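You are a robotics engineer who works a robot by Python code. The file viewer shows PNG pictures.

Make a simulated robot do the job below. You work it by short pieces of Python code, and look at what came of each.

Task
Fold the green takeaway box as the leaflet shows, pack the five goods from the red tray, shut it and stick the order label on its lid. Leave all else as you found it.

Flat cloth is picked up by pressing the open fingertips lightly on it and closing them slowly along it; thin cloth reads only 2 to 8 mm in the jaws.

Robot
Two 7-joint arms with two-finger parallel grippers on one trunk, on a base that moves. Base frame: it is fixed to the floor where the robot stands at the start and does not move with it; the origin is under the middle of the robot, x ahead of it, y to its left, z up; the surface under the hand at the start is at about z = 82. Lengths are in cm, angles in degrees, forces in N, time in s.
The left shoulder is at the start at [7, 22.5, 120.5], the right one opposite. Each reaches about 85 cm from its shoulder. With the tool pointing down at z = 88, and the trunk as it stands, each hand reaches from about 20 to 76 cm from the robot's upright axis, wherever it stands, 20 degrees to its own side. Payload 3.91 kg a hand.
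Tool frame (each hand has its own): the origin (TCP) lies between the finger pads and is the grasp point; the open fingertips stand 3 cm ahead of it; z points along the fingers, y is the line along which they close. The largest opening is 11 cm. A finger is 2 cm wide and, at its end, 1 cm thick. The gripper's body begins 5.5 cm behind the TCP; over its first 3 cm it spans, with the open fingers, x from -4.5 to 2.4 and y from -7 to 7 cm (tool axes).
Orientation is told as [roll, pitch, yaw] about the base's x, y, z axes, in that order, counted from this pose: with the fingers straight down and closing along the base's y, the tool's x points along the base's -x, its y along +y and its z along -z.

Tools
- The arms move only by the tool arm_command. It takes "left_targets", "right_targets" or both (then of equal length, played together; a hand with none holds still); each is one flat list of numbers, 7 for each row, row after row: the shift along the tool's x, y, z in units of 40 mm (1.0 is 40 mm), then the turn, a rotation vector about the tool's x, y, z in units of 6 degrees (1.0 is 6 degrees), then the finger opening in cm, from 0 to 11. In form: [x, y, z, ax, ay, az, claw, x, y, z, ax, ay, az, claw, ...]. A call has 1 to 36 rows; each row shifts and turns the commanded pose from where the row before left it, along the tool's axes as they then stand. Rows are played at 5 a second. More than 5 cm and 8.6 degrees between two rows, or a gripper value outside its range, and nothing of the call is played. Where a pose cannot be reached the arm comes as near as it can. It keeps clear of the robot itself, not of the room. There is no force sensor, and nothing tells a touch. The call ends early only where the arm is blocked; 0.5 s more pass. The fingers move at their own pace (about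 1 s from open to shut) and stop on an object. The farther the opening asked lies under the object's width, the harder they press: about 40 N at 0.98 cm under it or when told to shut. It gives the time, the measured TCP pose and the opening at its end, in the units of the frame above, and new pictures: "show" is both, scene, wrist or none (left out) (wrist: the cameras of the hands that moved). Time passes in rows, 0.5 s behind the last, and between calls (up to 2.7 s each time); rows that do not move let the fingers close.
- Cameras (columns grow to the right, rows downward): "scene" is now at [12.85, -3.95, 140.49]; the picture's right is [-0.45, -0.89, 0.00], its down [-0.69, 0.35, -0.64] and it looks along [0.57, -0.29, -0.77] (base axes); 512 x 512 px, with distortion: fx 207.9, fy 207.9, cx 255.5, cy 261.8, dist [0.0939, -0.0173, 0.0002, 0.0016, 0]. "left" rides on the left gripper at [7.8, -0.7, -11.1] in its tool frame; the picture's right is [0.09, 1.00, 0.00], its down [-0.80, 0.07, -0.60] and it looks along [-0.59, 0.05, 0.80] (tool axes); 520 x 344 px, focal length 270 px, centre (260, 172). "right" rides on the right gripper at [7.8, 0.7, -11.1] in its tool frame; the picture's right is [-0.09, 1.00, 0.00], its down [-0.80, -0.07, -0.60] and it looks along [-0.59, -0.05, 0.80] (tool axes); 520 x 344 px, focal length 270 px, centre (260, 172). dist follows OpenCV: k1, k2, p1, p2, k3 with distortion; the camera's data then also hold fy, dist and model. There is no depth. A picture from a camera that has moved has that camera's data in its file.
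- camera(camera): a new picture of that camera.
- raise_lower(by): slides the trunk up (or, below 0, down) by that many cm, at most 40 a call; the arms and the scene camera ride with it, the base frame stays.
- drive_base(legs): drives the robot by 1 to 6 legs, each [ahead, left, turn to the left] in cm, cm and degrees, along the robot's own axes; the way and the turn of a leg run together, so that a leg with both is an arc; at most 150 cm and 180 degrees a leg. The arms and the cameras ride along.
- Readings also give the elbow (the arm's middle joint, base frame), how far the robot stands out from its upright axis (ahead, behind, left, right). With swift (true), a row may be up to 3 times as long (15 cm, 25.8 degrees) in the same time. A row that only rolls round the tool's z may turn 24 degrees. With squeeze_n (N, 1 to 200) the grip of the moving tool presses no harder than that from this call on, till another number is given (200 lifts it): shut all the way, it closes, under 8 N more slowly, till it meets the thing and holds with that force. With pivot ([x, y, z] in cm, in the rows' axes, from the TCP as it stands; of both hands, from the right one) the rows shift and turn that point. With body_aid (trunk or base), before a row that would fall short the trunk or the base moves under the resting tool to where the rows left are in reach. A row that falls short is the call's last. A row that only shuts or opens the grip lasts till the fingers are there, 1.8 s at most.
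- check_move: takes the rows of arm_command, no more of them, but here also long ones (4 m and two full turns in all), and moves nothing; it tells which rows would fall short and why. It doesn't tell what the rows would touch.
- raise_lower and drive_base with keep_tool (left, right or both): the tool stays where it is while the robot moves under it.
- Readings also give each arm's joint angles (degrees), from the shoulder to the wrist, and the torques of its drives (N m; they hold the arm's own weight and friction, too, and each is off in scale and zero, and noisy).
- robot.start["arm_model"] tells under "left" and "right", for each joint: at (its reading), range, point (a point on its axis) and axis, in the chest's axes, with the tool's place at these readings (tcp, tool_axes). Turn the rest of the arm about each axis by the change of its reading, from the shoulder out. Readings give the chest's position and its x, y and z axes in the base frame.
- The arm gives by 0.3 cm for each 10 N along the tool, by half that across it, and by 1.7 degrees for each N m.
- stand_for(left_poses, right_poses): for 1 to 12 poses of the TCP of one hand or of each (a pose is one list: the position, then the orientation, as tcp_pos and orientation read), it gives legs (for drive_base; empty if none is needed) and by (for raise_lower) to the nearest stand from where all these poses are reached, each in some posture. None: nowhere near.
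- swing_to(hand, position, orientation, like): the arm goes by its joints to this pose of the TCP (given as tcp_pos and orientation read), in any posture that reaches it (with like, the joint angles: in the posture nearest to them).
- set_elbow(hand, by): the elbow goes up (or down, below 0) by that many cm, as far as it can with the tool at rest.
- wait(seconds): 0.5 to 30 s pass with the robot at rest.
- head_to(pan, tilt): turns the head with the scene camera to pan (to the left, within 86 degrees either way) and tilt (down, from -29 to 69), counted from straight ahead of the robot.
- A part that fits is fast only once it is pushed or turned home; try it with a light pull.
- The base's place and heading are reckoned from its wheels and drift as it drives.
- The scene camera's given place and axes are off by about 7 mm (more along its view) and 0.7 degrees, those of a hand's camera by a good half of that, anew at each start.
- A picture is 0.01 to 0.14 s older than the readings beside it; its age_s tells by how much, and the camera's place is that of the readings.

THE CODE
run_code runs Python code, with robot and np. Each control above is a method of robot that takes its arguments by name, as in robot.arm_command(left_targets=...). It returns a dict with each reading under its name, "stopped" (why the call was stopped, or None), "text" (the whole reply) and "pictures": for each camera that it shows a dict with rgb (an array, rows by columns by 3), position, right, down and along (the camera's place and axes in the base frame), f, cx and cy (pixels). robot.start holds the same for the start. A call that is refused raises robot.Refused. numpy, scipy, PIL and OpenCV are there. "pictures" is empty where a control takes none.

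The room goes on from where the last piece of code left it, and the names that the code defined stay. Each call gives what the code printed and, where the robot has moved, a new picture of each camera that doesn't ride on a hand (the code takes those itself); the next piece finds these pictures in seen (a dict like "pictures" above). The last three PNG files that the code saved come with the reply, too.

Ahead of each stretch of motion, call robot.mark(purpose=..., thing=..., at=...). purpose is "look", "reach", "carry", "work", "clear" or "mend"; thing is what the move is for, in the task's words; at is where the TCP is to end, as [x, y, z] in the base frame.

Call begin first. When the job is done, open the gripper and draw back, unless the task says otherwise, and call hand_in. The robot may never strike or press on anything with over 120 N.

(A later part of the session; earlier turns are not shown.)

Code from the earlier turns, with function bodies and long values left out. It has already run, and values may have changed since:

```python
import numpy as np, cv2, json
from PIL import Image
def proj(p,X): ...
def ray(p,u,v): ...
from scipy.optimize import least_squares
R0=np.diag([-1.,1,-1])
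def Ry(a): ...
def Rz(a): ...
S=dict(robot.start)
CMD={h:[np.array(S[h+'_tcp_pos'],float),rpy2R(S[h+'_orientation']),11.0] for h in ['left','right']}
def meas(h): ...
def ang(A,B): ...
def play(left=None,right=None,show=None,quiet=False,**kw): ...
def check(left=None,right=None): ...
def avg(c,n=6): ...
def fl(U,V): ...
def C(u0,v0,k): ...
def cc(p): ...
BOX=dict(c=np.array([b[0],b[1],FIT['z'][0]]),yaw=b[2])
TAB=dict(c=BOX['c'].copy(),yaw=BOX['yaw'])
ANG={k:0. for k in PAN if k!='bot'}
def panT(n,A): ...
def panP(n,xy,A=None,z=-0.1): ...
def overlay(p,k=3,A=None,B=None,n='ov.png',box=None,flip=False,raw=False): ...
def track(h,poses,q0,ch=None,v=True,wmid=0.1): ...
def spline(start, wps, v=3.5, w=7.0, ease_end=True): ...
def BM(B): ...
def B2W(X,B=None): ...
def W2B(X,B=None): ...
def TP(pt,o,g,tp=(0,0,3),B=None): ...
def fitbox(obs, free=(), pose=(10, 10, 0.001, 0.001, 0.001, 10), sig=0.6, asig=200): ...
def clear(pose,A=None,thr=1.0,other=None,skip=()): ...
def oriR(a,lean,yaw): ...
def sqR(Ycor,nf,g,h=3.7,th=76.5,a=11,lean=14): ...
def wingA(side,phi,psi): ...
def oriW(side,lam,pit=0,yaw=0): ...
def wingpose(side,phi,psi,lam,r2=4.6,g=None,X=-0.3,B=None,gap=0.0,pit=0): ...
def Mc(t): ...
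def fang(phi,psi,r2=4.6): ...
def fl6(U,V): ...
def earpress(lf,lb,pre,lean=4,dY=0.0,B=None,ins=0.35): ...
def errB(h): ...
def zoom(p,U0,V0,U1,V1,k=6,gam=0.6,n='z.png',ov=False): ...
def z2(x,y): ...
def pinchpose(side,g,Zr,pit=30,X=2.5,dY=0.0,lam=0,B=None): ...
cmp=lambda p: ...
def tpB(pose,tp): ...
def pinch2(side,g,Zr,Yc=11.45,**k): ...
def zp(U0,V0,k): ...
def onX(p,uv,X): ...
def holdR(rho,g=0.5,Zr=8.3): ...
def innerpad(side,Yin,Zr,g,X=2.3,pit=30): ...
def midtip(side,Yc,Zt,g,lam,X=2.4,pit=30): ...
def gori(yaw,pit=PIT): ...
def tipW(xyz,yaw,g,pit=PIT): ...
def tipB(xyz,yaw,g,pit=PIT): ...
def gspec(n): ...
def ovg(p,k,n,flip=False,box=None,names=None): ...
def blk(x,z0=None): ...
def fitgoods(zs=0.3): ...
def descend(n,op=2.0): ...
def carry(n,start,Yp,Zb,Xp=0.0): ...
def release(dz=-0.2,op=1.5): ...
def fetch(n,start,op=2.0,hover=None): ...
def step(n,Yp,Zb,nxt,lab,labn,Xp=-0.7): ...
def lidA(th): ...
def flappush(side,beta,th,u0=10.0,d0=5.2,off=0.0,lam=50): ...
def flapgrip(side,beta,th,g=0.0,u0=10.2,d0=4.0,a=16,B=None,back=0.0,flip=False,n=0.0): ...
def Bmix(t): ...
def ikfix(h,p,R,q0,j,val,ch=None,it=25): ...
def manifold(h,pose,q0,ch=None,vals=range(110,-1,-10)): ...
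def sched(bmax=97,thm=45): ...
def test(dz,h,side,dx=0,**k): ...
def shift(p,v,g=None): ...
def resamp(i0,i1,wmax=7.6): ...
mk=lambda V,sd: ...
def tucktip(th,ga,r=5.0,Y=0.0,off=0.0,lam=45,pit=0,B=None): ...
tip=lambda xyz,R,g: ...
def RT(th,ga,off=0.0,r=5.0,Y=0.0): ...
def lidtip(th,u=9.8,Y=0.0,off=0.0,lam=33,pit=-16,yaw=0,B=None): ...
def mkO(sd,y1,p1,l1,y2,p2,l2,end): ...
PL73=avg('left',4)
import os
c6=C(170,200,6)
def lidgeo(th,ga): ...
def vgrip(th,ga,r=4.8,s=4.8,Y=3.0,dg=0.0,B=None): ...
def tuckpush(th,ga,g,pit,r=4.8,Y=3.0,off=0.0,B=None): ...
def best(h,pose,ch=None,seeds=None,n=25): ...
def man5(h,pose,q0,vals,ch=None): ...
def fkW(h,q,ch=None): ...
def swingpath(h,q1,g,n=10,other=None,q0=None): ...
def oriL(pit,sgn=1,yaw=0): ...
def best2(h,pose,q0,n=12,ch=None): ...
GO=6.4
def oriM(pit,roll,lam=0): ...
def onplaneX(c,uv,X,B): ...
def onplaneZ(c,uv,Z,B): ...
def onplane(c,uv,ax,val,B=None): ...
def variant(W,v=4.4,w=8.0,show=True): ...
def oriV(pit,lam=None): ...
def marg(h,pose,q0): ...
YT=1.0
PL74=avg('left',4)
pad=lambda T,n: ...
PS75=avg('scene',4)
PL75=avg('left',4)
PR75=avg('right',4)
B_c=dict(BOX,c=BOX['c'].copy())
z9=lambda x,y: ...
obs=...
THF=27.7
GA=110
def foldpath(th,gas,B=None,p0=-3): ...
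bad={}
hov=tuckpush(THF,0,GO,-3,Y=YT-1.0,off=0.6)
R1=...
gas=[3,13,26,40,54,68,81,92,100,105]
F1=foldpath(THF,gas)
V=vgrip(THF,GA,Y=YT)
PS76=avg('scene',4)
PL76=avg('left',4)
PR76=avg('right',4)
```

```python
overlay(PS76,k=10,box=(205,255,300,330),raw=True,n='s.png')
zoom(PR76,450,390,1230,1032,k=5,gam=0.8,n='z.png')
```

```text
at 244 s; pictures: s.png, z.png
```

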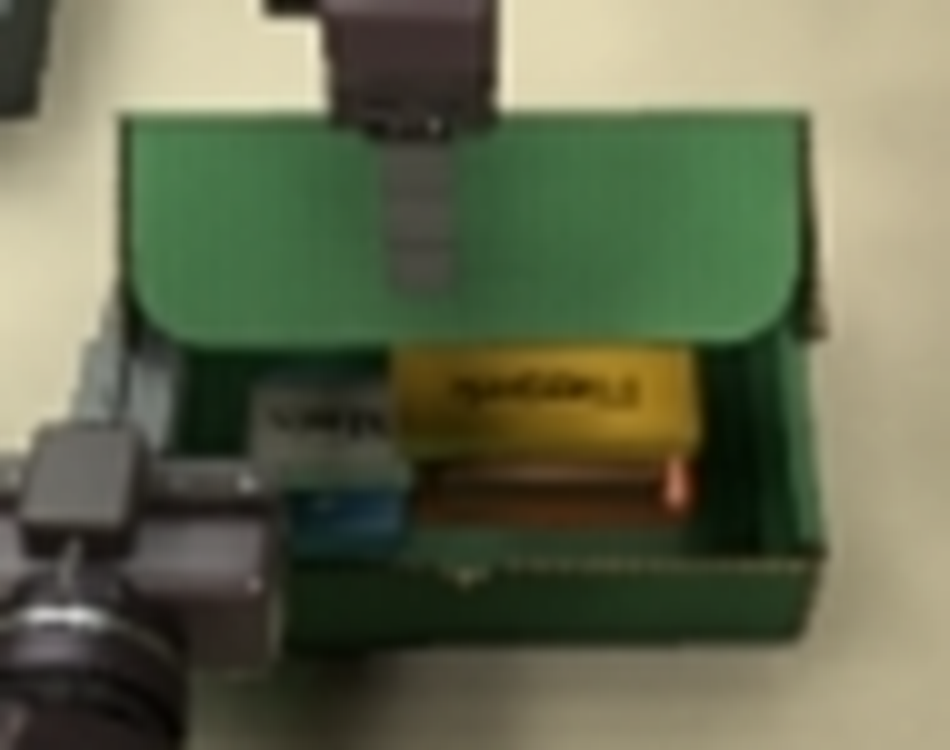

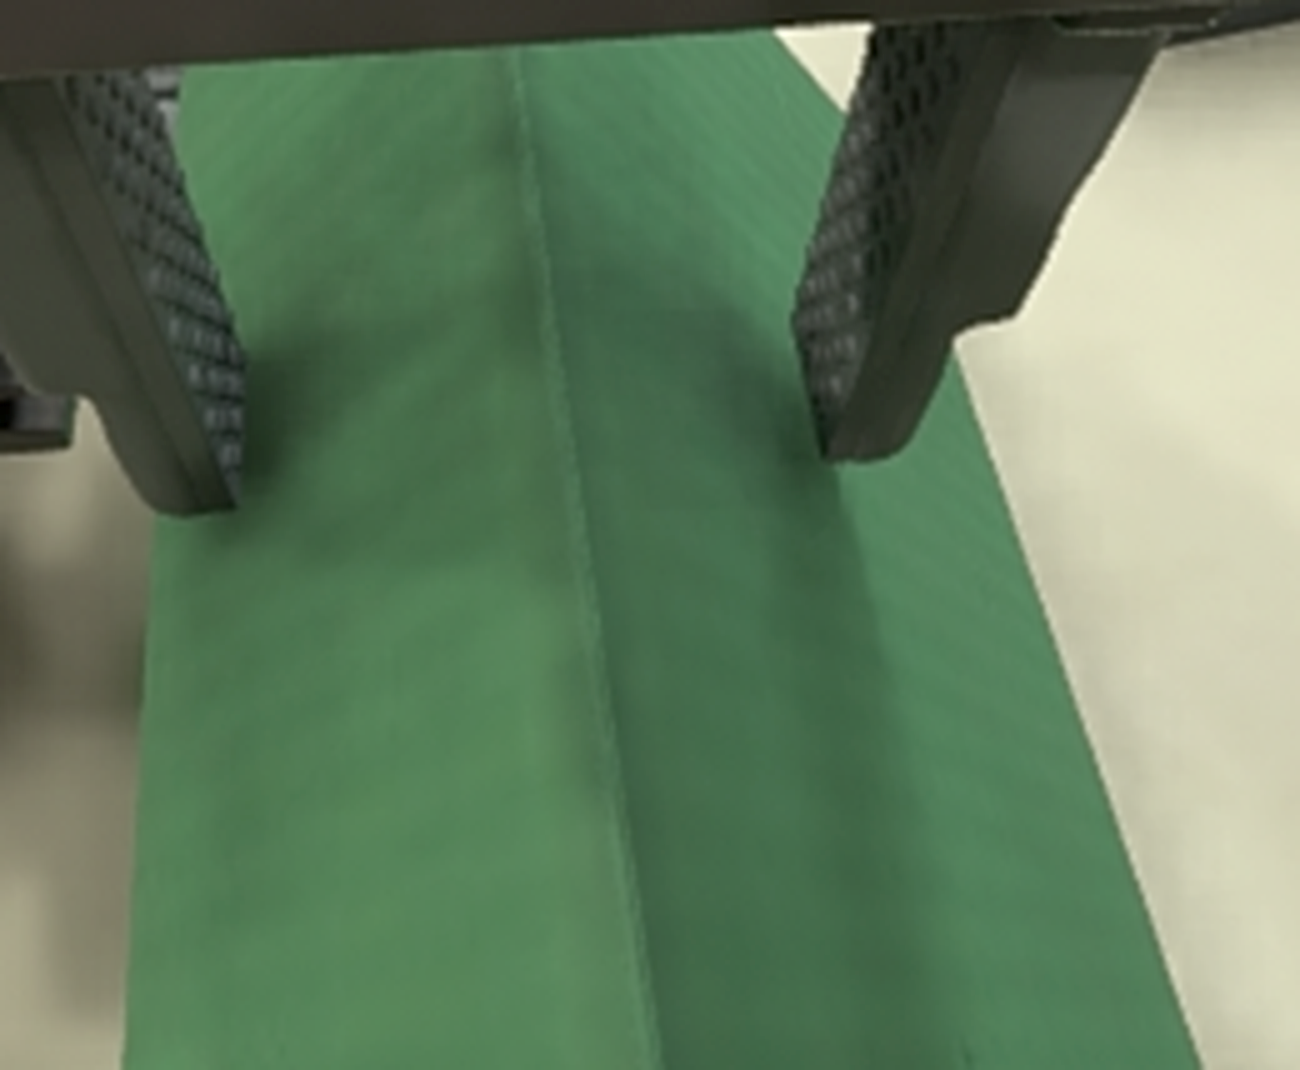

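```python
def fitl(pts,lines,free=(),pose=(3,3,0.1,0.001,0.001,5),asig=20,sig=0.7):
    x0=np.array([0]*6+[ANG[k] for k in free],float); cs={id(o[0]):cc(o[0]) for o in pts+lines}
    def mk_(x):
        B=dict(c=BOX['c']+Rz(BOX['yaw'])@x[:3],yaw=BOX['yaw']+x[5],roll=BOX.get('roll',0)+x[3],pitch=BOX.get('pitch',0)+x[4]); A=dict(ANG); A.update(zip(free,x[6:])); return B,A
    def res(x):
        B,A=mk_(x); r=[np.ravel(proj(cs[id(p)],B2W(panP(n,xy,A,0 if n=='bot' else -0.1),B))-uv) for p,n,xy,uv in pts]
        for p,n,a,b,z,uv in lines:
            c=cs[id(p)]; X=B2W(panP(n,[a,b],A,z),B)-c['position']; nn=np.cross(X[0],X[1]); nn/=np.linalg.norm(nn); r.append([c['f']*nn@ray(c,*uv)])
        return np.r_[np.concatenate(r)/sig,x[:6]/np.array(pose),(x[6:]-x0[6:])/asig]
    so=least_squares(res,x0,loss='soft_l1',f_scale=2); B,A=mk_(so.x); sd=np.sqrt(np.diag(np.linalg.inv(so.jac.T@so.jac)))
    print('shift',np.round(so.x[:6],2),'sd',np.round(sd[:6],2),{k:(float(round(A[k],1)),float(round(s,1))) for k,s in zip(free,sd[6:])},'res',np.round(res(so.x)[:2*len(pts)+len(lines)]*sig,1))
    BOX.update(B); ANG.update(A)
B_d=dict(BOX,c=BOX['c'].copy())
z5=lambda x,y:fl(450+x*.6,390+y*.6); c10=C(205,255,10)
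pts=[(PS76,'lid',(30.2,10.85),c10(120,116)),(PS76,'lid',(30.2,-10.85),c10(808,114)),(PS76,'fw',(-14.2,0),c10(465,583)),(PS76,'fw',(-15.24,-11.75),c10(824,557)),(PS76,'bot',(-7.75,-11.85),c10(803,640)),(PL76,'oL',(-7.74,19.54),fl(712,716))]
L=[(PR76,'lid',(30.3,-10),(30.3,10),-0.1,z5(*u)) for u in((512,55),(575,520),(652,1060))]+[(PR76,'tuck',(37.5,-8),(37.5,8),-0.2,z5(*u)) for u in((153,540),(124,1060))]
L+=[(PR76,'lid',(15.4,-10),(15.4,10),-0.2,z5(*u)) for u in((958,355),(1200,1065))]+[(PR76,'lid',(16,10.85),(30,10.85),-0.2,z5(*u)) for u in((777,32),(845,108))]
L+=[(PS76,'tuck',(37.5,-8),(37.5,8),-0.2,c10(*u)) for u in((250,346),(700,343))]+[(PL76,'tuck',(37.5,-8),(37.5,8),-0.1,fl(1525,327))]
fitl(pts,L,free=('lid','tuck'))
BOX['roll']=0;BOX['pitch']=0
th=ANG['lid']+ANG['bw']-90; print('theta',th,BOX)
def Vrel(pose):
    # fingertips' inner edges in the V: (distance from crease, height over the outer face) for tuck and lid
    Rl,tl=panT('lid',ANG); Rt,tt=panT('tuck',ANG); g=pose[2]
    a=(tpB(pose,(0,g/2,3.0))-tt)@Rt; b=(tpB(pose,(0,-g/2,3.0))-tl)@Rl
    return 'tuck r %.2f gap %.2f | lid s %.2f gap %.2f | Y %.2f'%(a[0]-30.25,-0.2-a[2],30.25-b[0],-0.2-b[2],a[1])
print(Vrel([*meas('right'),S['right_finger_gap']]),'|',Vrel(CMD['right']))
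overlay(PR76,k=3,flip=True,n='r.png')
```

```text
shift [ 0.01 -0.03 -0.04 -0.   -0.    1.47] sd [0.04 0.03 0.02 0.   0.   0.2 ] {'lid': (27.9, 0.2), 'tuck': (104.4, 0.4)} res [-1.   0.6  0.6  0.4  0.2  0.3 -0.2  1.5 -0.4  1.6 -0.1  0.1  0.2 -0.3
 -0.  -0.3 -0.1  0.2 -0.5 -0.5  0.   0.9  0.9 -0.3]
theta 27.522095600863253 {'yaw': np.float64(-25.404118393201387), 'roll': 0, 'c': array([ 46.23, -29.02,  82.31]), 'pitch': 0}
tuck r 4.93 gap 0.04 | lid s 4.80 gap 0.35 | Y 1.27 | tuck r 4.80 gap -0.03 | lid s 4.78 gap 0.48 | Y 1.10
at 244 s; pictures: r.png
```

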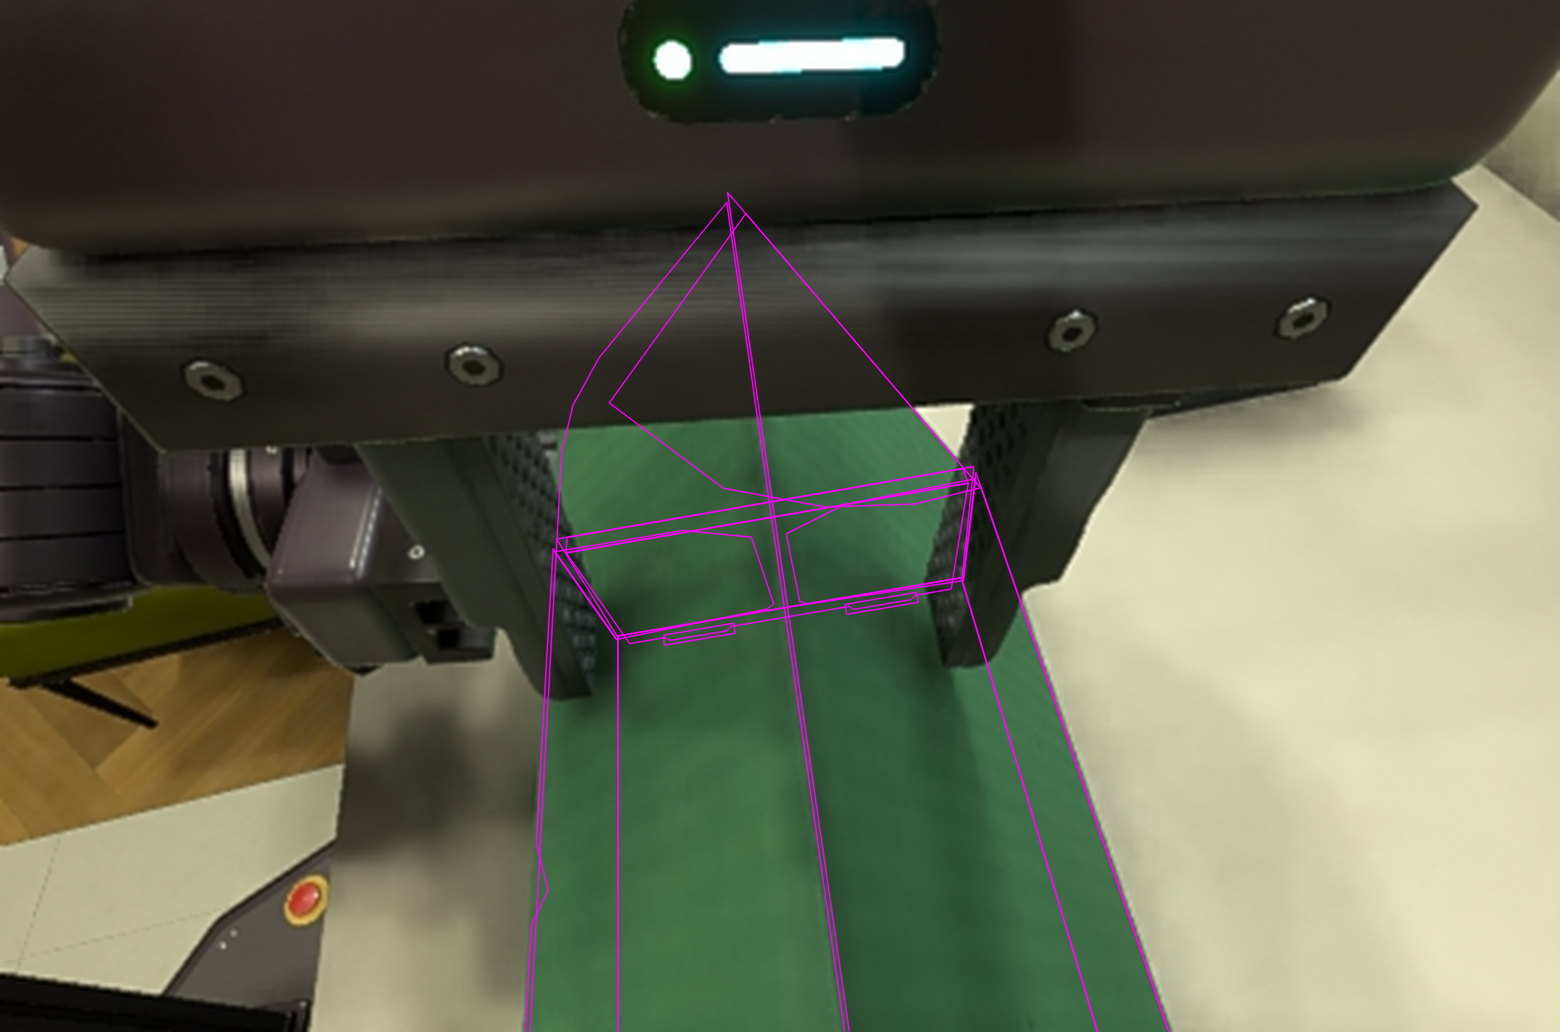

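```python
THF=27.5; ANG['lid']=lidA(THF)
V=vgrip(THF,GA,r=4.85,s=4.85,Y=1.15); print(np.round(W2B(V[0])-W2B(CMD['right'][0]),2),V[2],ang(V[1],CMD['right'][1]))
def oriY(pit,roll,yaw=0): return Rz(yaw)@Ry(-pit)@Rz(roll)@R0
l0=[CMD['left'][0].copy(),CMD['left'][1].copy(),0]
bk=lambda p,d,g:[p[0]-p[1][:,2]*d,p[1],g]
LX=[l0,l0,l0,bk(l0,0,1.6),bk(l0,0,1.6),bk(l0,0.3,1.6)]+spline(bk(l0,0.3,1.6),[bk(l0,3.6,1.6),tip([-4.6,14,12.2],oriY(79,-10,-6),1.6),tip([-3,18.5,11.8],oriY(77,-32,-12),2.0)],v=2.6,w=7.5)
mid=[(V[0]+CMD['right'][0])/2,V[1],V[2]]
RX=[[CMD['right'][0],CMD['right'][1],V[2]],mid,V]
for p in LX: print(np.round(tpB(p,(0,0,3)),1),p[2],clear(p,dict(ANG,tuck=110),thr=1.2,other=V))
r=check(left=LX,right=pad(RX,len(LX)))
```

```text
[-0.05  0.14 -0.32] 5.7275218414629485 1.4817012213305831
[ 0.3 10.8 11.3] 0 ['f+/dL -0.1', 'f-/dL -0.1']
[ 0.3 10.8 11.3] 0 ['f+/dL -0.1', 'f-/dL -0.1']
[ 0.3 10.8 11.3] 0 ['f+/dL -0.1', 'f-/dL -0.1']
[ 0.3 10.8 11.3] 1.6 ['f+/dL 0.6', 'f-/dL 0.7']
[ 0.3 10.8 11.3] 1.6 ['f+/dL 0.6', 'f-/dL 0.7']
[-0.  10.8 11.3] 1.6 ['f+/dL 0.7', 'f-/dL 0.7']
[-1.8 10.8 11.6] 1.6 ['f+/dL 0.7', 'f-/dL 0.7']
[-3.5 11.  11.9] 1.6 ['f+/dL 1.0', 'f-/dL 0.9']
[-4.4 12.8 12.2] 1.6 []
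[-4.6 14.5 12.2] 1.6048757525071795 []
[-4.6 15.9 12.2] 1.6621529420923753 []
[-4.2 17.1 12.1] 1.7728630928816318 []
[-3.5 18.1 11.9] 1.923150385585524 []
[-3.  18.5 11.8] 2.0 []
every row is in reach
at 244 s; pictures: scene
```

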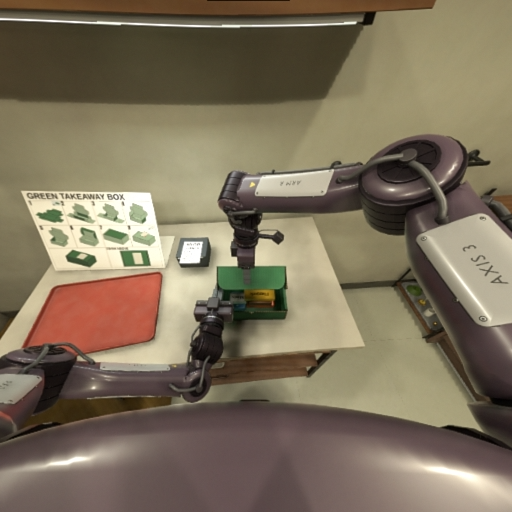

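```python
LX=[[p[0],p[1],min(p[2],1.6)] for p in LX]
robot.mark(purpose='clear',thing="the lid's left dust flap",at=[float(x) for x in LX[-1][0]])
r=play(left=LX,right=RX)
print(errB('left'),errB('right'),S['right_joint torques'])
ANG.update(tuck=110,dL=86)
PS77=avg('scene',4); PL77=avg('left',4); PR77=avg('right',4)
overlay(PS77,k=10,box=(205,255,300,330),n='s.png'); overlay(PL77,k=3,flip=True,n='l.png'); overlay(PR77,k=3,flip=True,n='r.png')
```

```text
left [49.21 -9.13 94.81] [  66.2  -55.8 -107.3] gap 1.61 err [0.11 0.08 0.01] 0.2 q [22.7, 58.7, -94.7, 108.0, 61.6, -17.0, 14.3]
right [ 47.47 -28.14 102.  ] [ 7.7  0.2 64.7] gap 5.79 err [ 0.04  0.17 -0.17] 0.3 q [99.8, -4.6, -121.5, 64.2, -67.4, 29.4, 69.0]
[0.06 0.12 0.01] [-0.04  0.17 -0.17] [20.52, 1.55, 5.95, -3.75, 0.43, -0.2, 0.0]
at 248 s; pictures: scene, s.png, l.png, r.png
```

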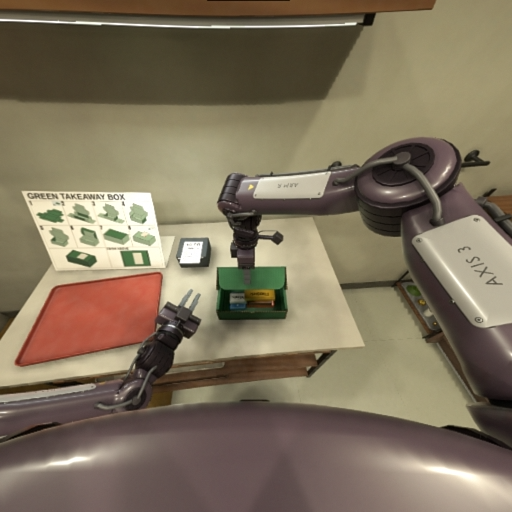

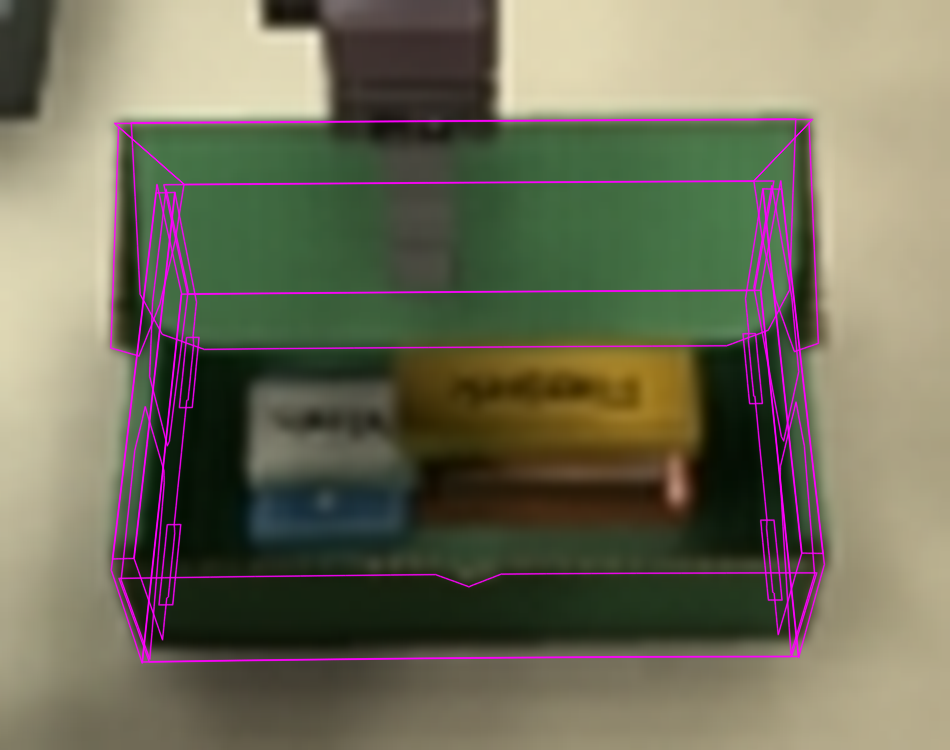

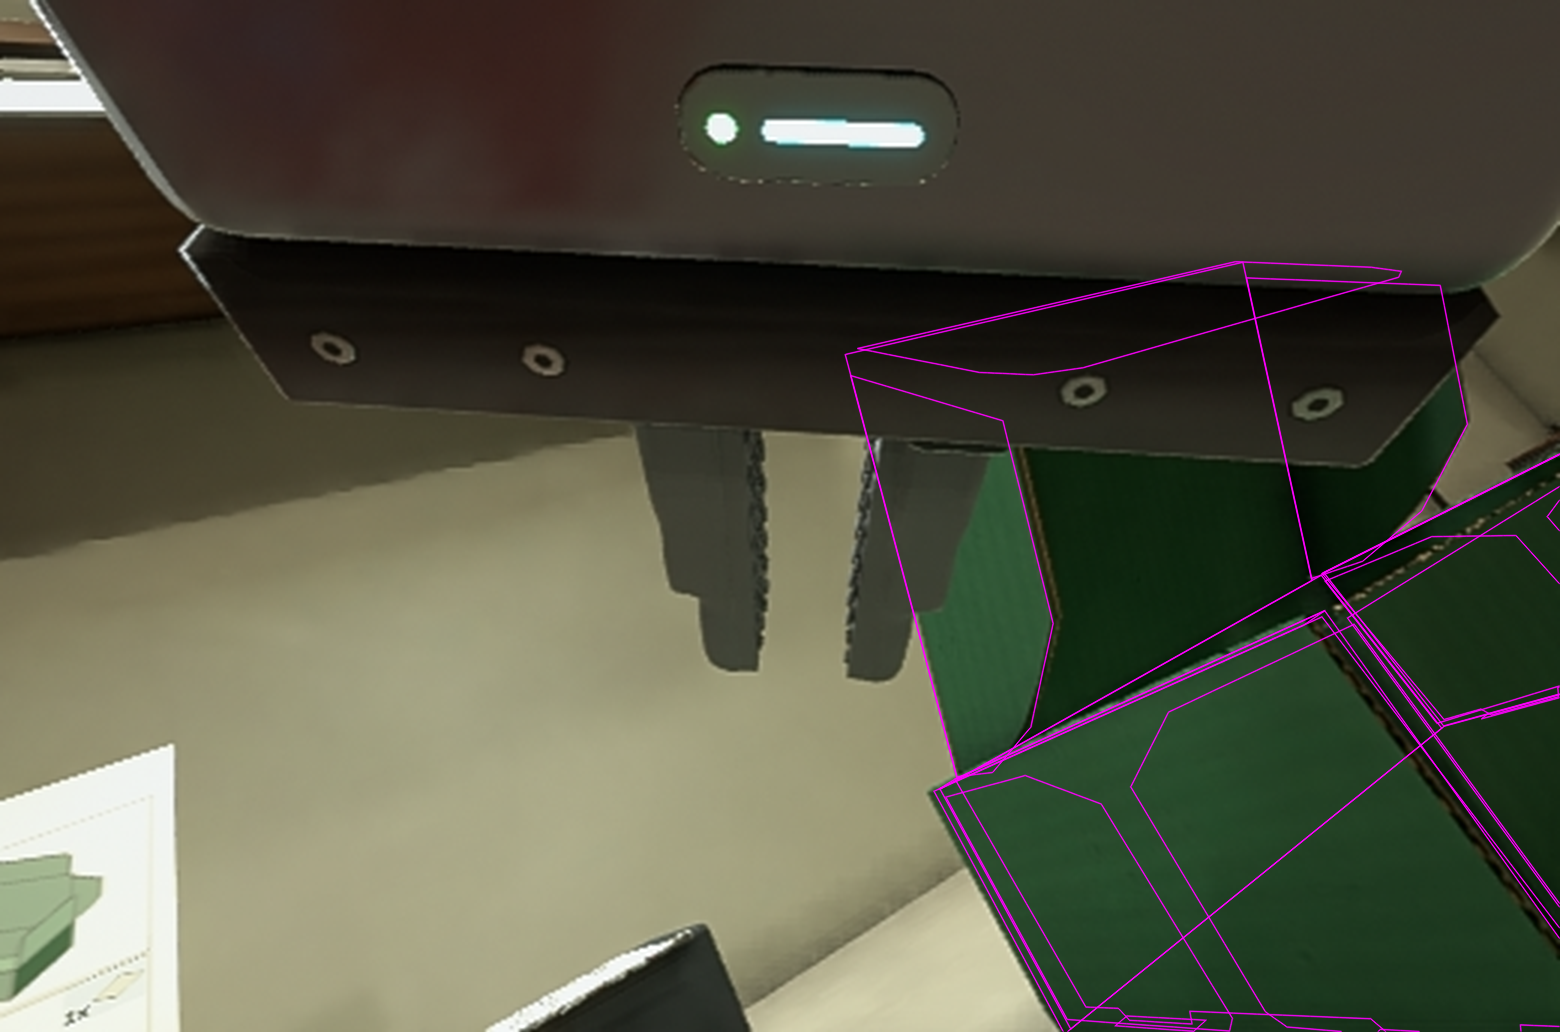

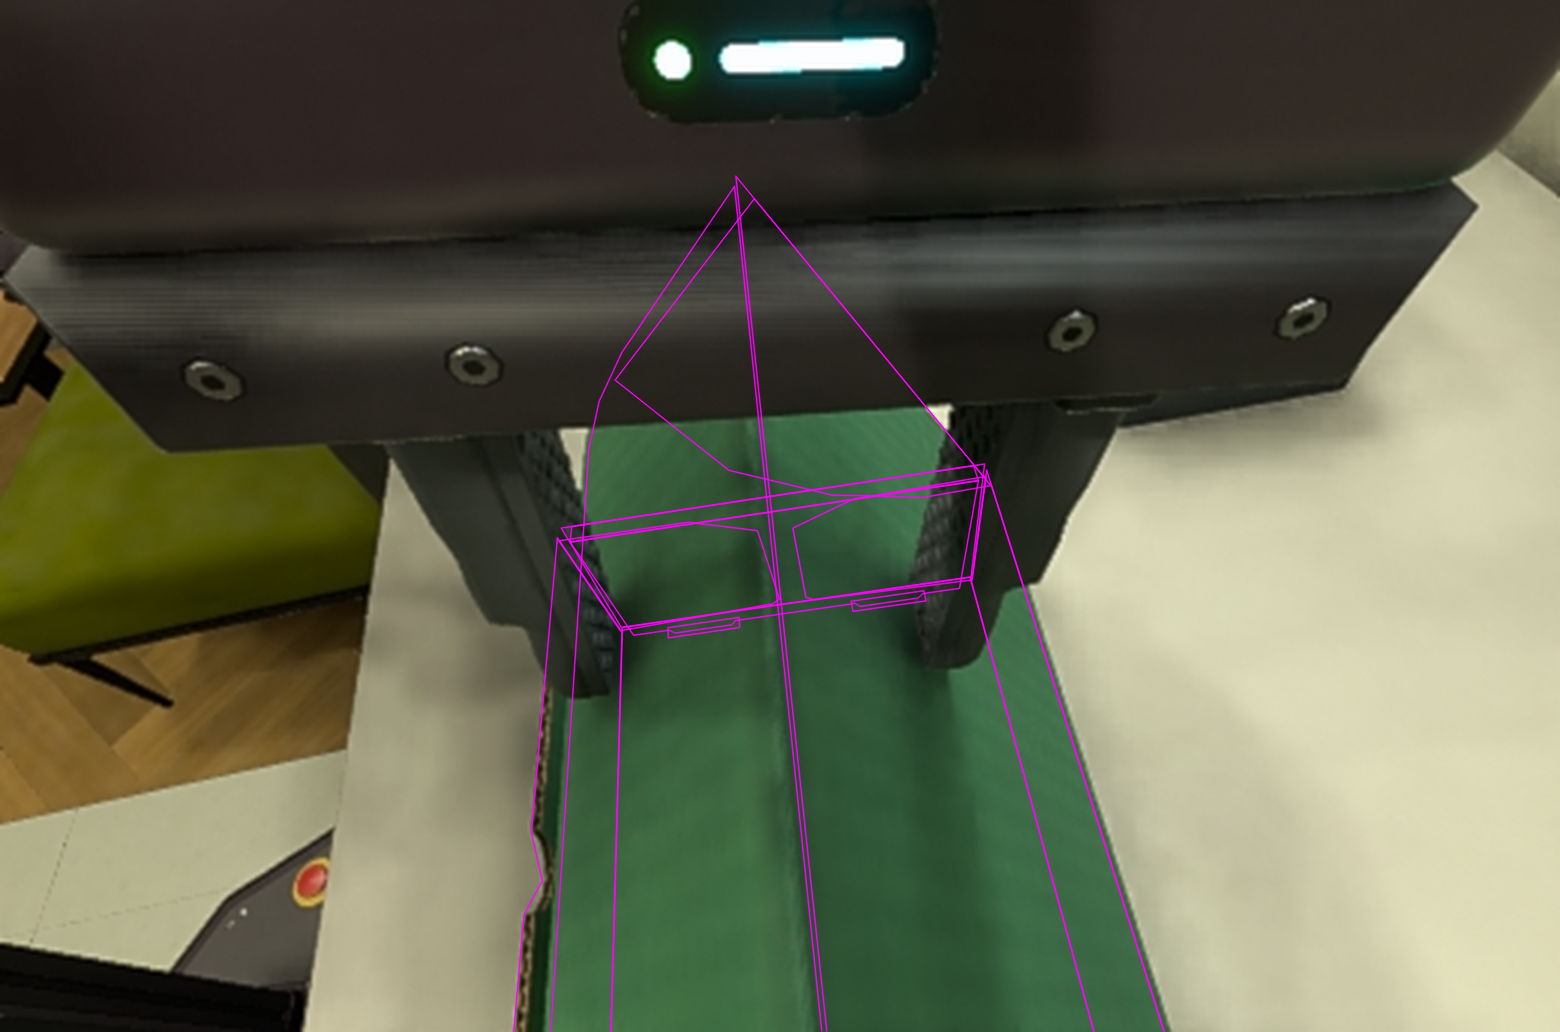

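```python
pts=[(PS77,'lid',(30.2,10.85),c10(118,121)),(PS77,'lid',(30.2,-10.85),c10(810,118)),(PS77,'bot',(-7.75,-11.85),c10(803,643)),(PS77,'bot',(-7.75,11.85),c10(138,647)),(PL77,'oL',(-7.74,19.54),fl(1312,620)),(PL77,'oL',(7.74,19.54),fl(933,791))]
L=[(PR77,'lid',(30.3,-10),(30.3,10),-0.1,fl(*u)) for u in((750,430),(783,750),(818,1025))]+[(PR77,'tuck',(37.5,-8),(37.5,8),-0.2,fl(*u)) for u in((565,710),(549,1000))]
L+=[(PR77,'lid',(15.4,-10),(15.4,10),-0.2,fl(*u)) for u in((1035,590),(1170,1020))]+[(PR77,'fw',(-15.24,-10),(-15.24,10),-0.1,fl(*u)) for u in((544,700),(523,1020))]
L+=[(PL77,'dL',(22,17.5),(27,17.5),-0.1,fl(*u)) for u in((1020,455),(1050,580))]+[(PL77,'lid',(16,10.85),(30,10.85),-0.2,fl(922,640))]
fitl(pts,L,free=('lid','tuck','fw'))
BOX['roll']=0;BOX['pitch']=0
th=ANG['lid']+ANG['bw']-90; print('theta',th,BOX)
print(Vrel([*meas('right'),S['right_finger_gap']]),'|',Vrel(CMD['right']))
H=panP('lid',(15.4,0)); print('H',H,'fw top',panP('fw',(-15.24,0),z=0))
def aboutH(pose,d,g=None):
    Rr=BM(BOX)@Ry(-d)@BM(BOX).T; h=B2W(H); return [h+Rr@(pose[0]-h),Rr@pose[1],pose[2] if g is None else g]
for t in(45,55,60,63,66,69,72):
    A=dict(ANG,lid=lidA(t)); p=aboutH(CMD['right'],t-th)
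    print(t,'tuck tip',np.round(panP('tuck',(37.5,0),A,-0.2),2),'front tip',np.round(tpB(p,(0,p[2]/2,3)),2),clear(p,A,thr=1.0,skip=('lid','tuck')))
```

```text
shift [ 0.28 -0.13 -0.    0.    0.    0.21] sd [0.05 0.05 0.03 0.   0.   0.19] {'lid': (29.6, 0.3), 'tuck': (108.5, 0.5), 'fw': (87.1, 0.6)} res [-0.2  0.9  0.8  0.6  0.   0.5  0.7  0.8 -1.3  0.4 -0.1 -0.1 -0.8 -0.5
  1.6 -0.5  0.4 -0.3 -2.  -0.8  0.7  0.3  0.9  1. ]
theta 29.15398262659926 {'yaw': np.float64(-25.192276053159414), 'roll': 0, 'c': array([ 46.43, -29.25,  82.31]), 'pitch': 0}
tuck r 4.80 gap 0.02 | lid s 4.88 gap -0.05 | Y 1.45 | tuck r 4.63 gap 0.07 | lid s 4.72 gap 0.05 | Y 1.29
H [7.75 0.   7.6 ] fw top [-7.98  0.    7.44]
45 tuck tip [-6.08  0.   11.66] front tip [-4.97  1.29 14.04] []
55 tuck tip [-6.57  0.    9.2 ] front tip [-5.89  1.29 11.73] []
60 tuck tip [-6.66  0.    7.94] front tip [-6.2   1.29 10.52] []
63 tuck tip [-6.65  0.    7.19] front tip [-6.33  1.29  9.79] []
66 tuck tip [-6.61  0.    6.43] front tip [-6.43  1.29  9.05] []
69 tuck tip [-6.53  0.    5.68] front tip [-6.48  1.29  8.31] ['f+/fw 0.8']
72 tuck tip [-6.41  0.    4.94] front tip [-6.5   1.29  7.56] ['f+/fw 0.4']
at 248 s; pictures: none, as the robot has not moved
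```

```python
zoom(PL73,330,660,690,810,k=14,gam=1.3,n='a.png'); zoom(PL74,210,882,570,1032,k=14,gam=1.3,n='b.png'); zoom(PL75,240,795,600,945,k=14,gam=1.0,n='c.png')
im=Image.new('RGB',(1680,2100)); [im.paste(Image.open(f),(0,700*i)) for i,f in enumerate(['a.png','b.png','c.png'])]; [os.remove(f) for f in['a.png','b.png','c.png']]; im.save('abc.png')
PS77b=avg('scene',10)
overlay(PS77b,k=24,box=(172,232,216,272),raw=True,n='s.png')
```

```text
at 248 s; pictures: s.png
```

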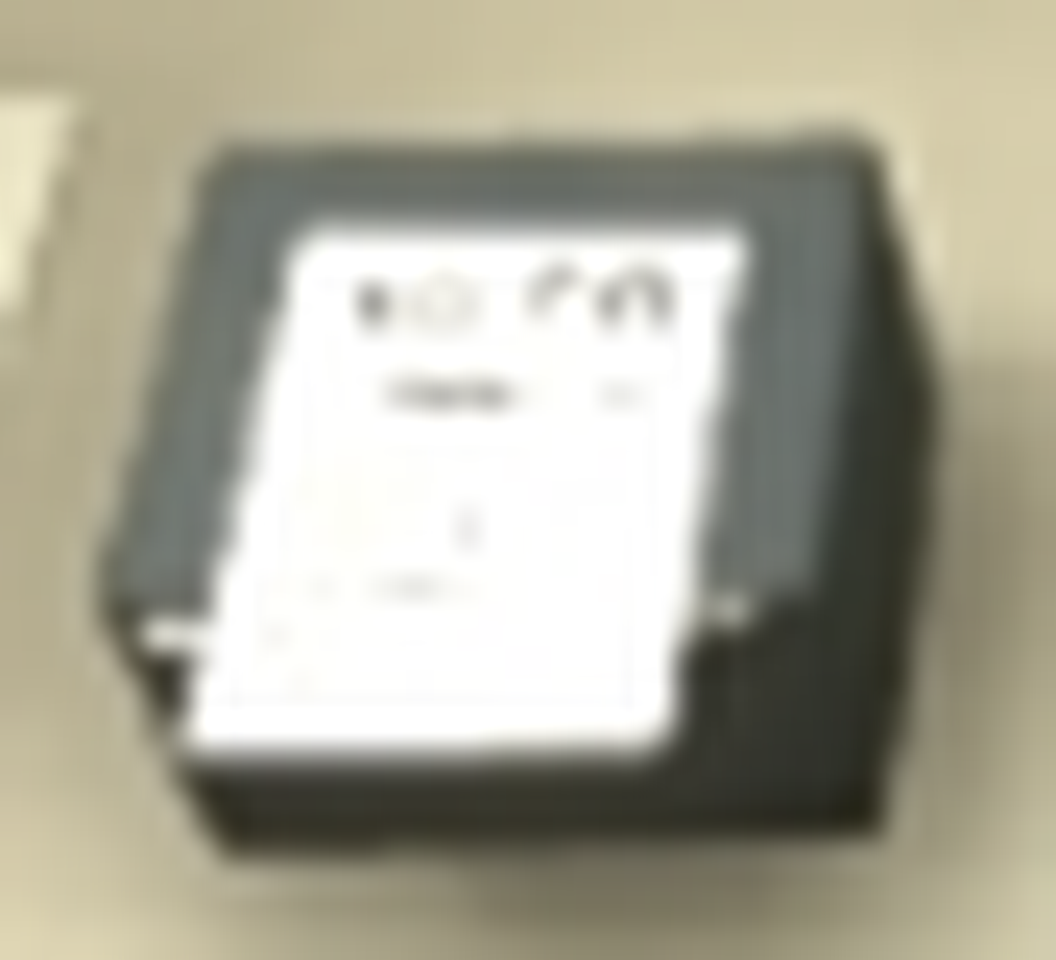

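View abc.png

```text
The path abc.png is not an absolute path, it should start with `/`. Maybe you meant /abc.png?
```

```python
print(os.getcwd()); Image.open('abc.png').resize((1344,1680),Image.LANCZOS).save('abc2.png')
```

```text
/workdir/runs/start0
at 248 s; pictures: abc2.png
```

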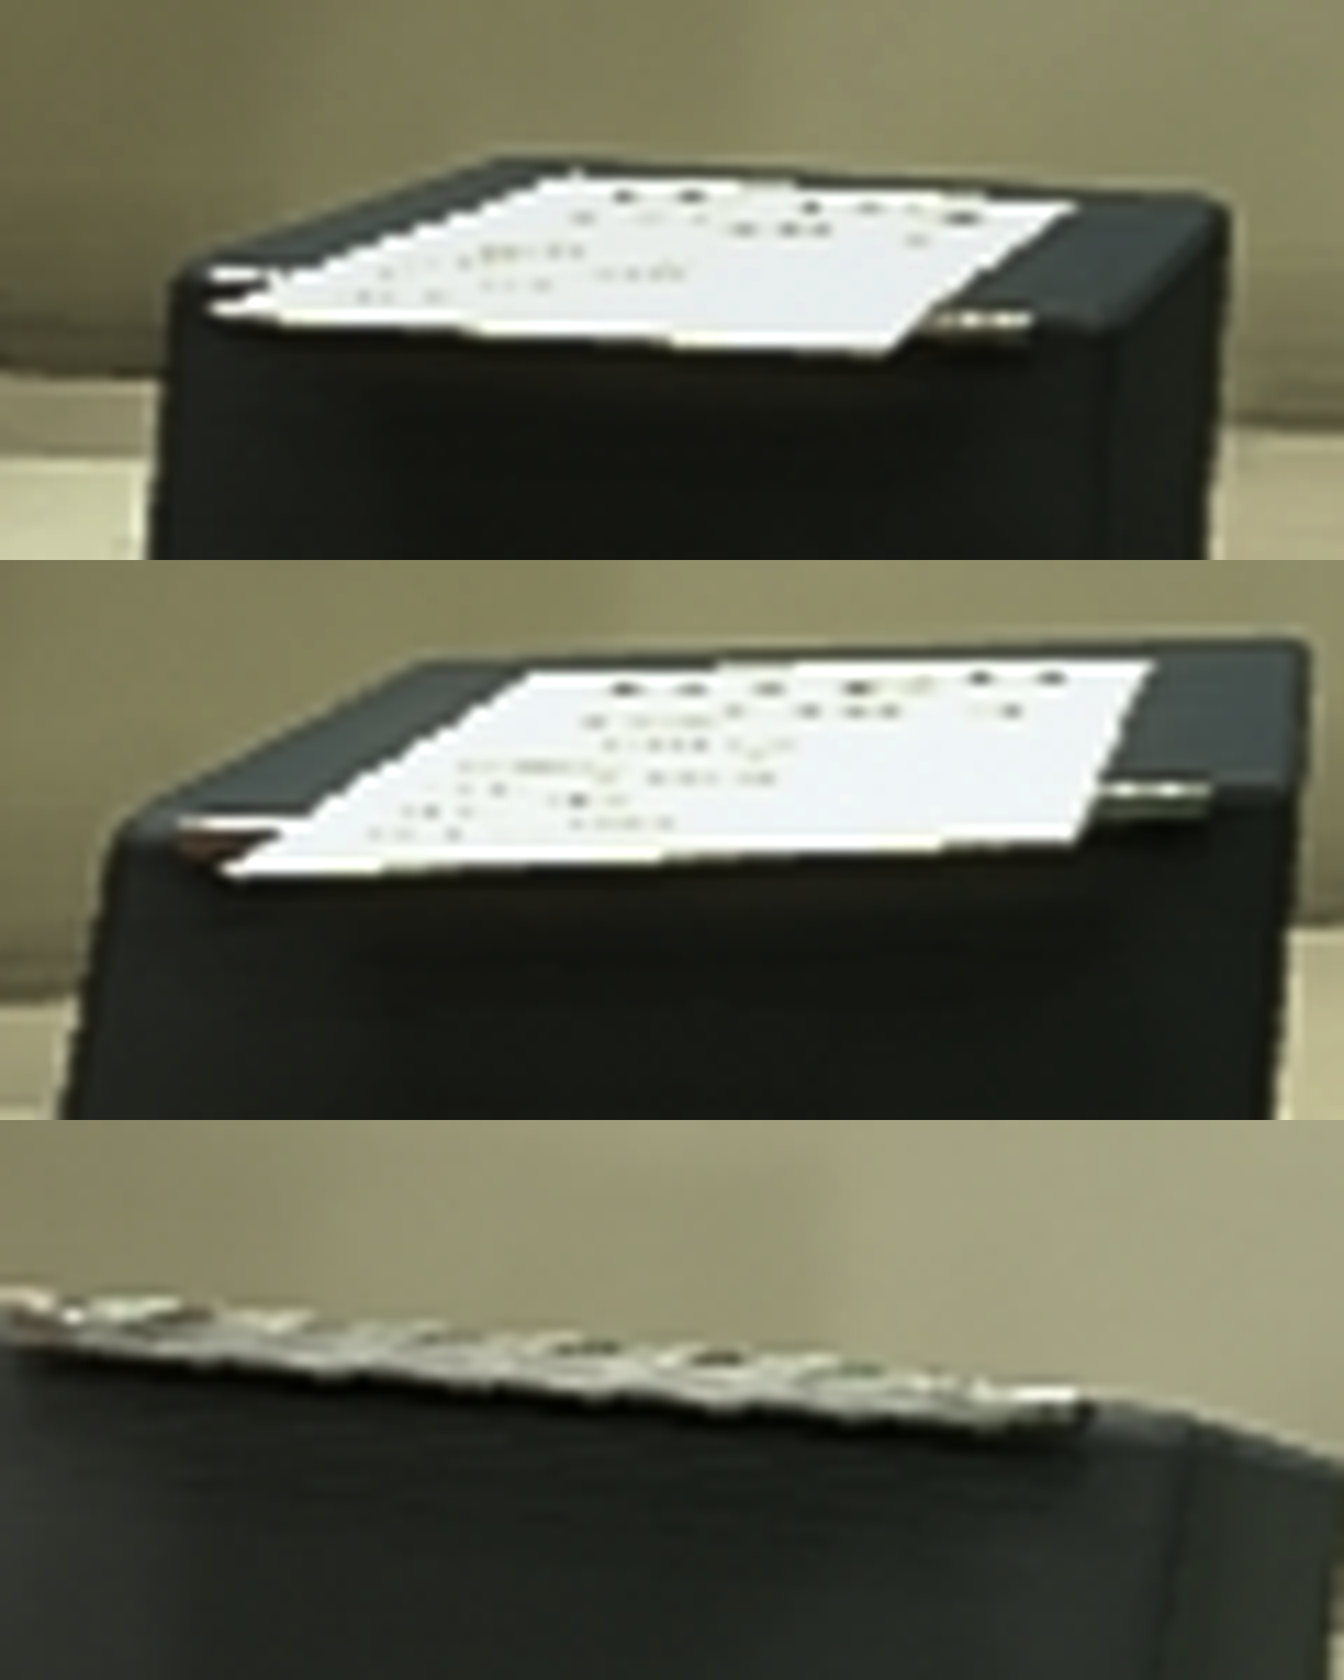

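```python
def tri2(obs):
    A=np.zeros((3,3)); b=np.zeros(3); L=[]
    for p,uv in obs:
        c=cc(p); d=ray(c,*uv); o=np.array(c['position']); w=(1 if p['cam']!='scene' else 0.5)**2; M=(np.eye(3)-np.outer(d,d)); A+=w*M; b+=w*M@o; L.append((M,o))
    x=np.linalg.solve(A,b); return x,[round(float(np.linalg.norm(M@(x-o))),2) for M,o in L]
s_=1344/360; a73=lambda x,y:fl(330+x/s_,660+y/s_); a74=lambda x,y:fl(210+x/s_,882+(y-560)/s_); c24=C(172,232,24)
LAB={}
for n,a,b,c_ in [('FL',(205,308),(217,877),(192,744)),('FR',(886,356),(1075,843),(661,738)),('BL',(562,176),(530,674),(305,238)),('BR',(1080,206),(1157,662),(738,236)),('barL',(208,276),(180,830),(140,632)),('barR',(1030,324),(1210,797),(750,612))]:
    x,e=tri2([(PL73,a73(*a)),(PL74,a74(*b)),(PS77b,c24(*c_))]); LAB[n]=x; print(n,np.round(W2B(x,TAB),2),e,np.round(W2B(x),2))
```

```text
FL [ 9.09 30.09  7.25] [0.1, 0.04, 0.23] [12.88 28.45  7.19]
FR [ 9.41 22.32  7.19] [0.08, 0.07, 0.08] [13.07 20.67  7.13]
BL [20.31 30.51  7.38] [0.12, 0.09, 0.14] [24.11 28.67  7.32]
BR [20.55 22.7   7.35] [0.06, 0.06, 0.18] [24.22 20.86  7.29]
barL [11.49 31.33  7.21] [0.11, 0.08, 0.1] [15.3  29.65  7.15]
barR [12.08 21.28  7.14] [0.07, 0.08, 0.12] [15.72 19.58  7.08]
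at 248 s; pictures: none, as the robot has not moved
```

```python
fc=(LAB['FL']+LAB['FR'])/2; bc=(LAB['BL']+LAB['BR'])/2; d=bc-fc
LABF=dict(c=fc.copy(),yaw=float(np.degrees(np.arctan2(d[1],d[0]))),roll=0,pitch=0); print(LABF,np.linalg.norm(d))
def oriP(tilt,yaw): return Ry(tilt)@Rz(yaw)@Ry(-90)@Rz(-90)@R0
TILT,YAWL=6,-12
def labpose(x,z=0.0,g=1.6,y=0.0,tilt=None): return TP([x,y,z],oriP(TILT if tilt is None else tilt,YAWL),g,(0,0,3.05),LABF)
preL=labpose(-3.2,0.45,1.6,y=0.6)
LP=spline(CMD['left'],[TP([-9.5,-1.5,2.8],oriY(81,-62,-12),1.6,(0,0,3.05),LABF),preL],v=3.5,w=7.8)
ths=[32,36.5,42,48,54,59.5,64,67,68.5]
CLS=[aboutH(CMD['right'],t-th) for t in ths]
print(len(LP),len(CLS))
for p in LP: print(np.round(W2B(p[0]+p[1][:,2]*3,TAB),1),clear(p,thr=2.0))
r=check(left=pad(LP,10)+[labpose(1.6)],right=pad(CLS,11))
q=track('left',LP+[labpose(1.6)],S['left_joint angles'],v=False,wmid=0.01)[-1][0]; print(np.round(q),np.round(W2B(fkW('left',q)[2],TAB),1))
```

```text
{'c': array([ 68.62, -12.55,  89.47]), 'yaw': -24.149920730736408, 'roll': 0, 'pitch': 0} 11.195883228957259
9 9
[-5.8 20.9 11.6] []
[-4.3 22.  11.2] []
[-2.7 23.  10.8] []
[-1.2 23.9 10.3] []
[ 0.4 24.7  9.8] []
[ 2.  25.4  9.3] []
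[ 3.6 26.   8.6] []
[ 5.2 26.5  8. ] ['body/table 2.0']
[ 6.  26.7  7.7] ['body/table 1.7', 'body/tray 2.5']
every row is in reach
[ 35.  40. -90.  62.  48.  -4. -17.] [[-47.4  16.2  52.4]
 [-47.4  23.2  52.4]
 [-43.4  28.9  46.7]
 [-33.6  40.8  32.3]
 [-18.   31.9  10.1]
 [-10.8  30.1   9.5]
 [ -5.4  29.1   8.9]]
at 248 s; pictures: scene
```

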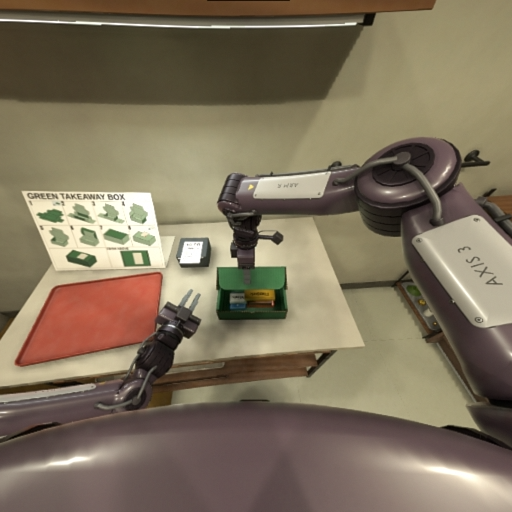

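```python
TILT=8
preL=labpose(-3.2,0.6,1.6,y=0.6)
LP=spline(CMD['left'],[TP([-9.5,-1.5,2.9],oriY(80,-62,-12),1.6,(0,0,3.05),LABF),preL],v=3.5,w=7.8)
robot.mark(purpose='work',thing="the box's lid, shut with the tuck inside the front wall",at=[float(x) for x in CLS[-1][0]])
r=play(left=LP,right=CLS)
print(errB('left'),errB('right'),S['right_joint torques'])
ANG.update(lid=lidA(68.5),dL=88,dR=88)
PS78=avg('scene',4); PL78=avg('left',4); PR78=avg('right',4)
overlay(PS78,k=10,box=(205,255,300,330),n='s.png'); overlay(PL78,k=3,flip=True,raw=True,n='l.png'); overlay(PR78,k=3,flip=True,n='r.png')
```

```text
left [63.62 -8.98 90.41] [  82.2   -1.8 -125.8] gap 1.61 err [ 0.11 -0.07 -0.08] 0.3 q [35.1, 48.4, -96.5, 75.6, 53.1, -10.1, -18.3]
right [ 41.85 -25.46  94.9 ] [-31.8  -0.2  64.6] gap 5.82 err [-0.03  0.24  0.1 ] 0.1 q [95.4, -2.8, -127.7, 99.4, -57.3, -32.0, 101.2]
[ 0.13 -0.02 -0.08] [-0.13  0.21  0.1 ] [16.69, 0.89, 6.66, -1.48, -0.27, -0.47, -0.01]
at 250 s; pictures: scene, s.png, l.png, r.png
```

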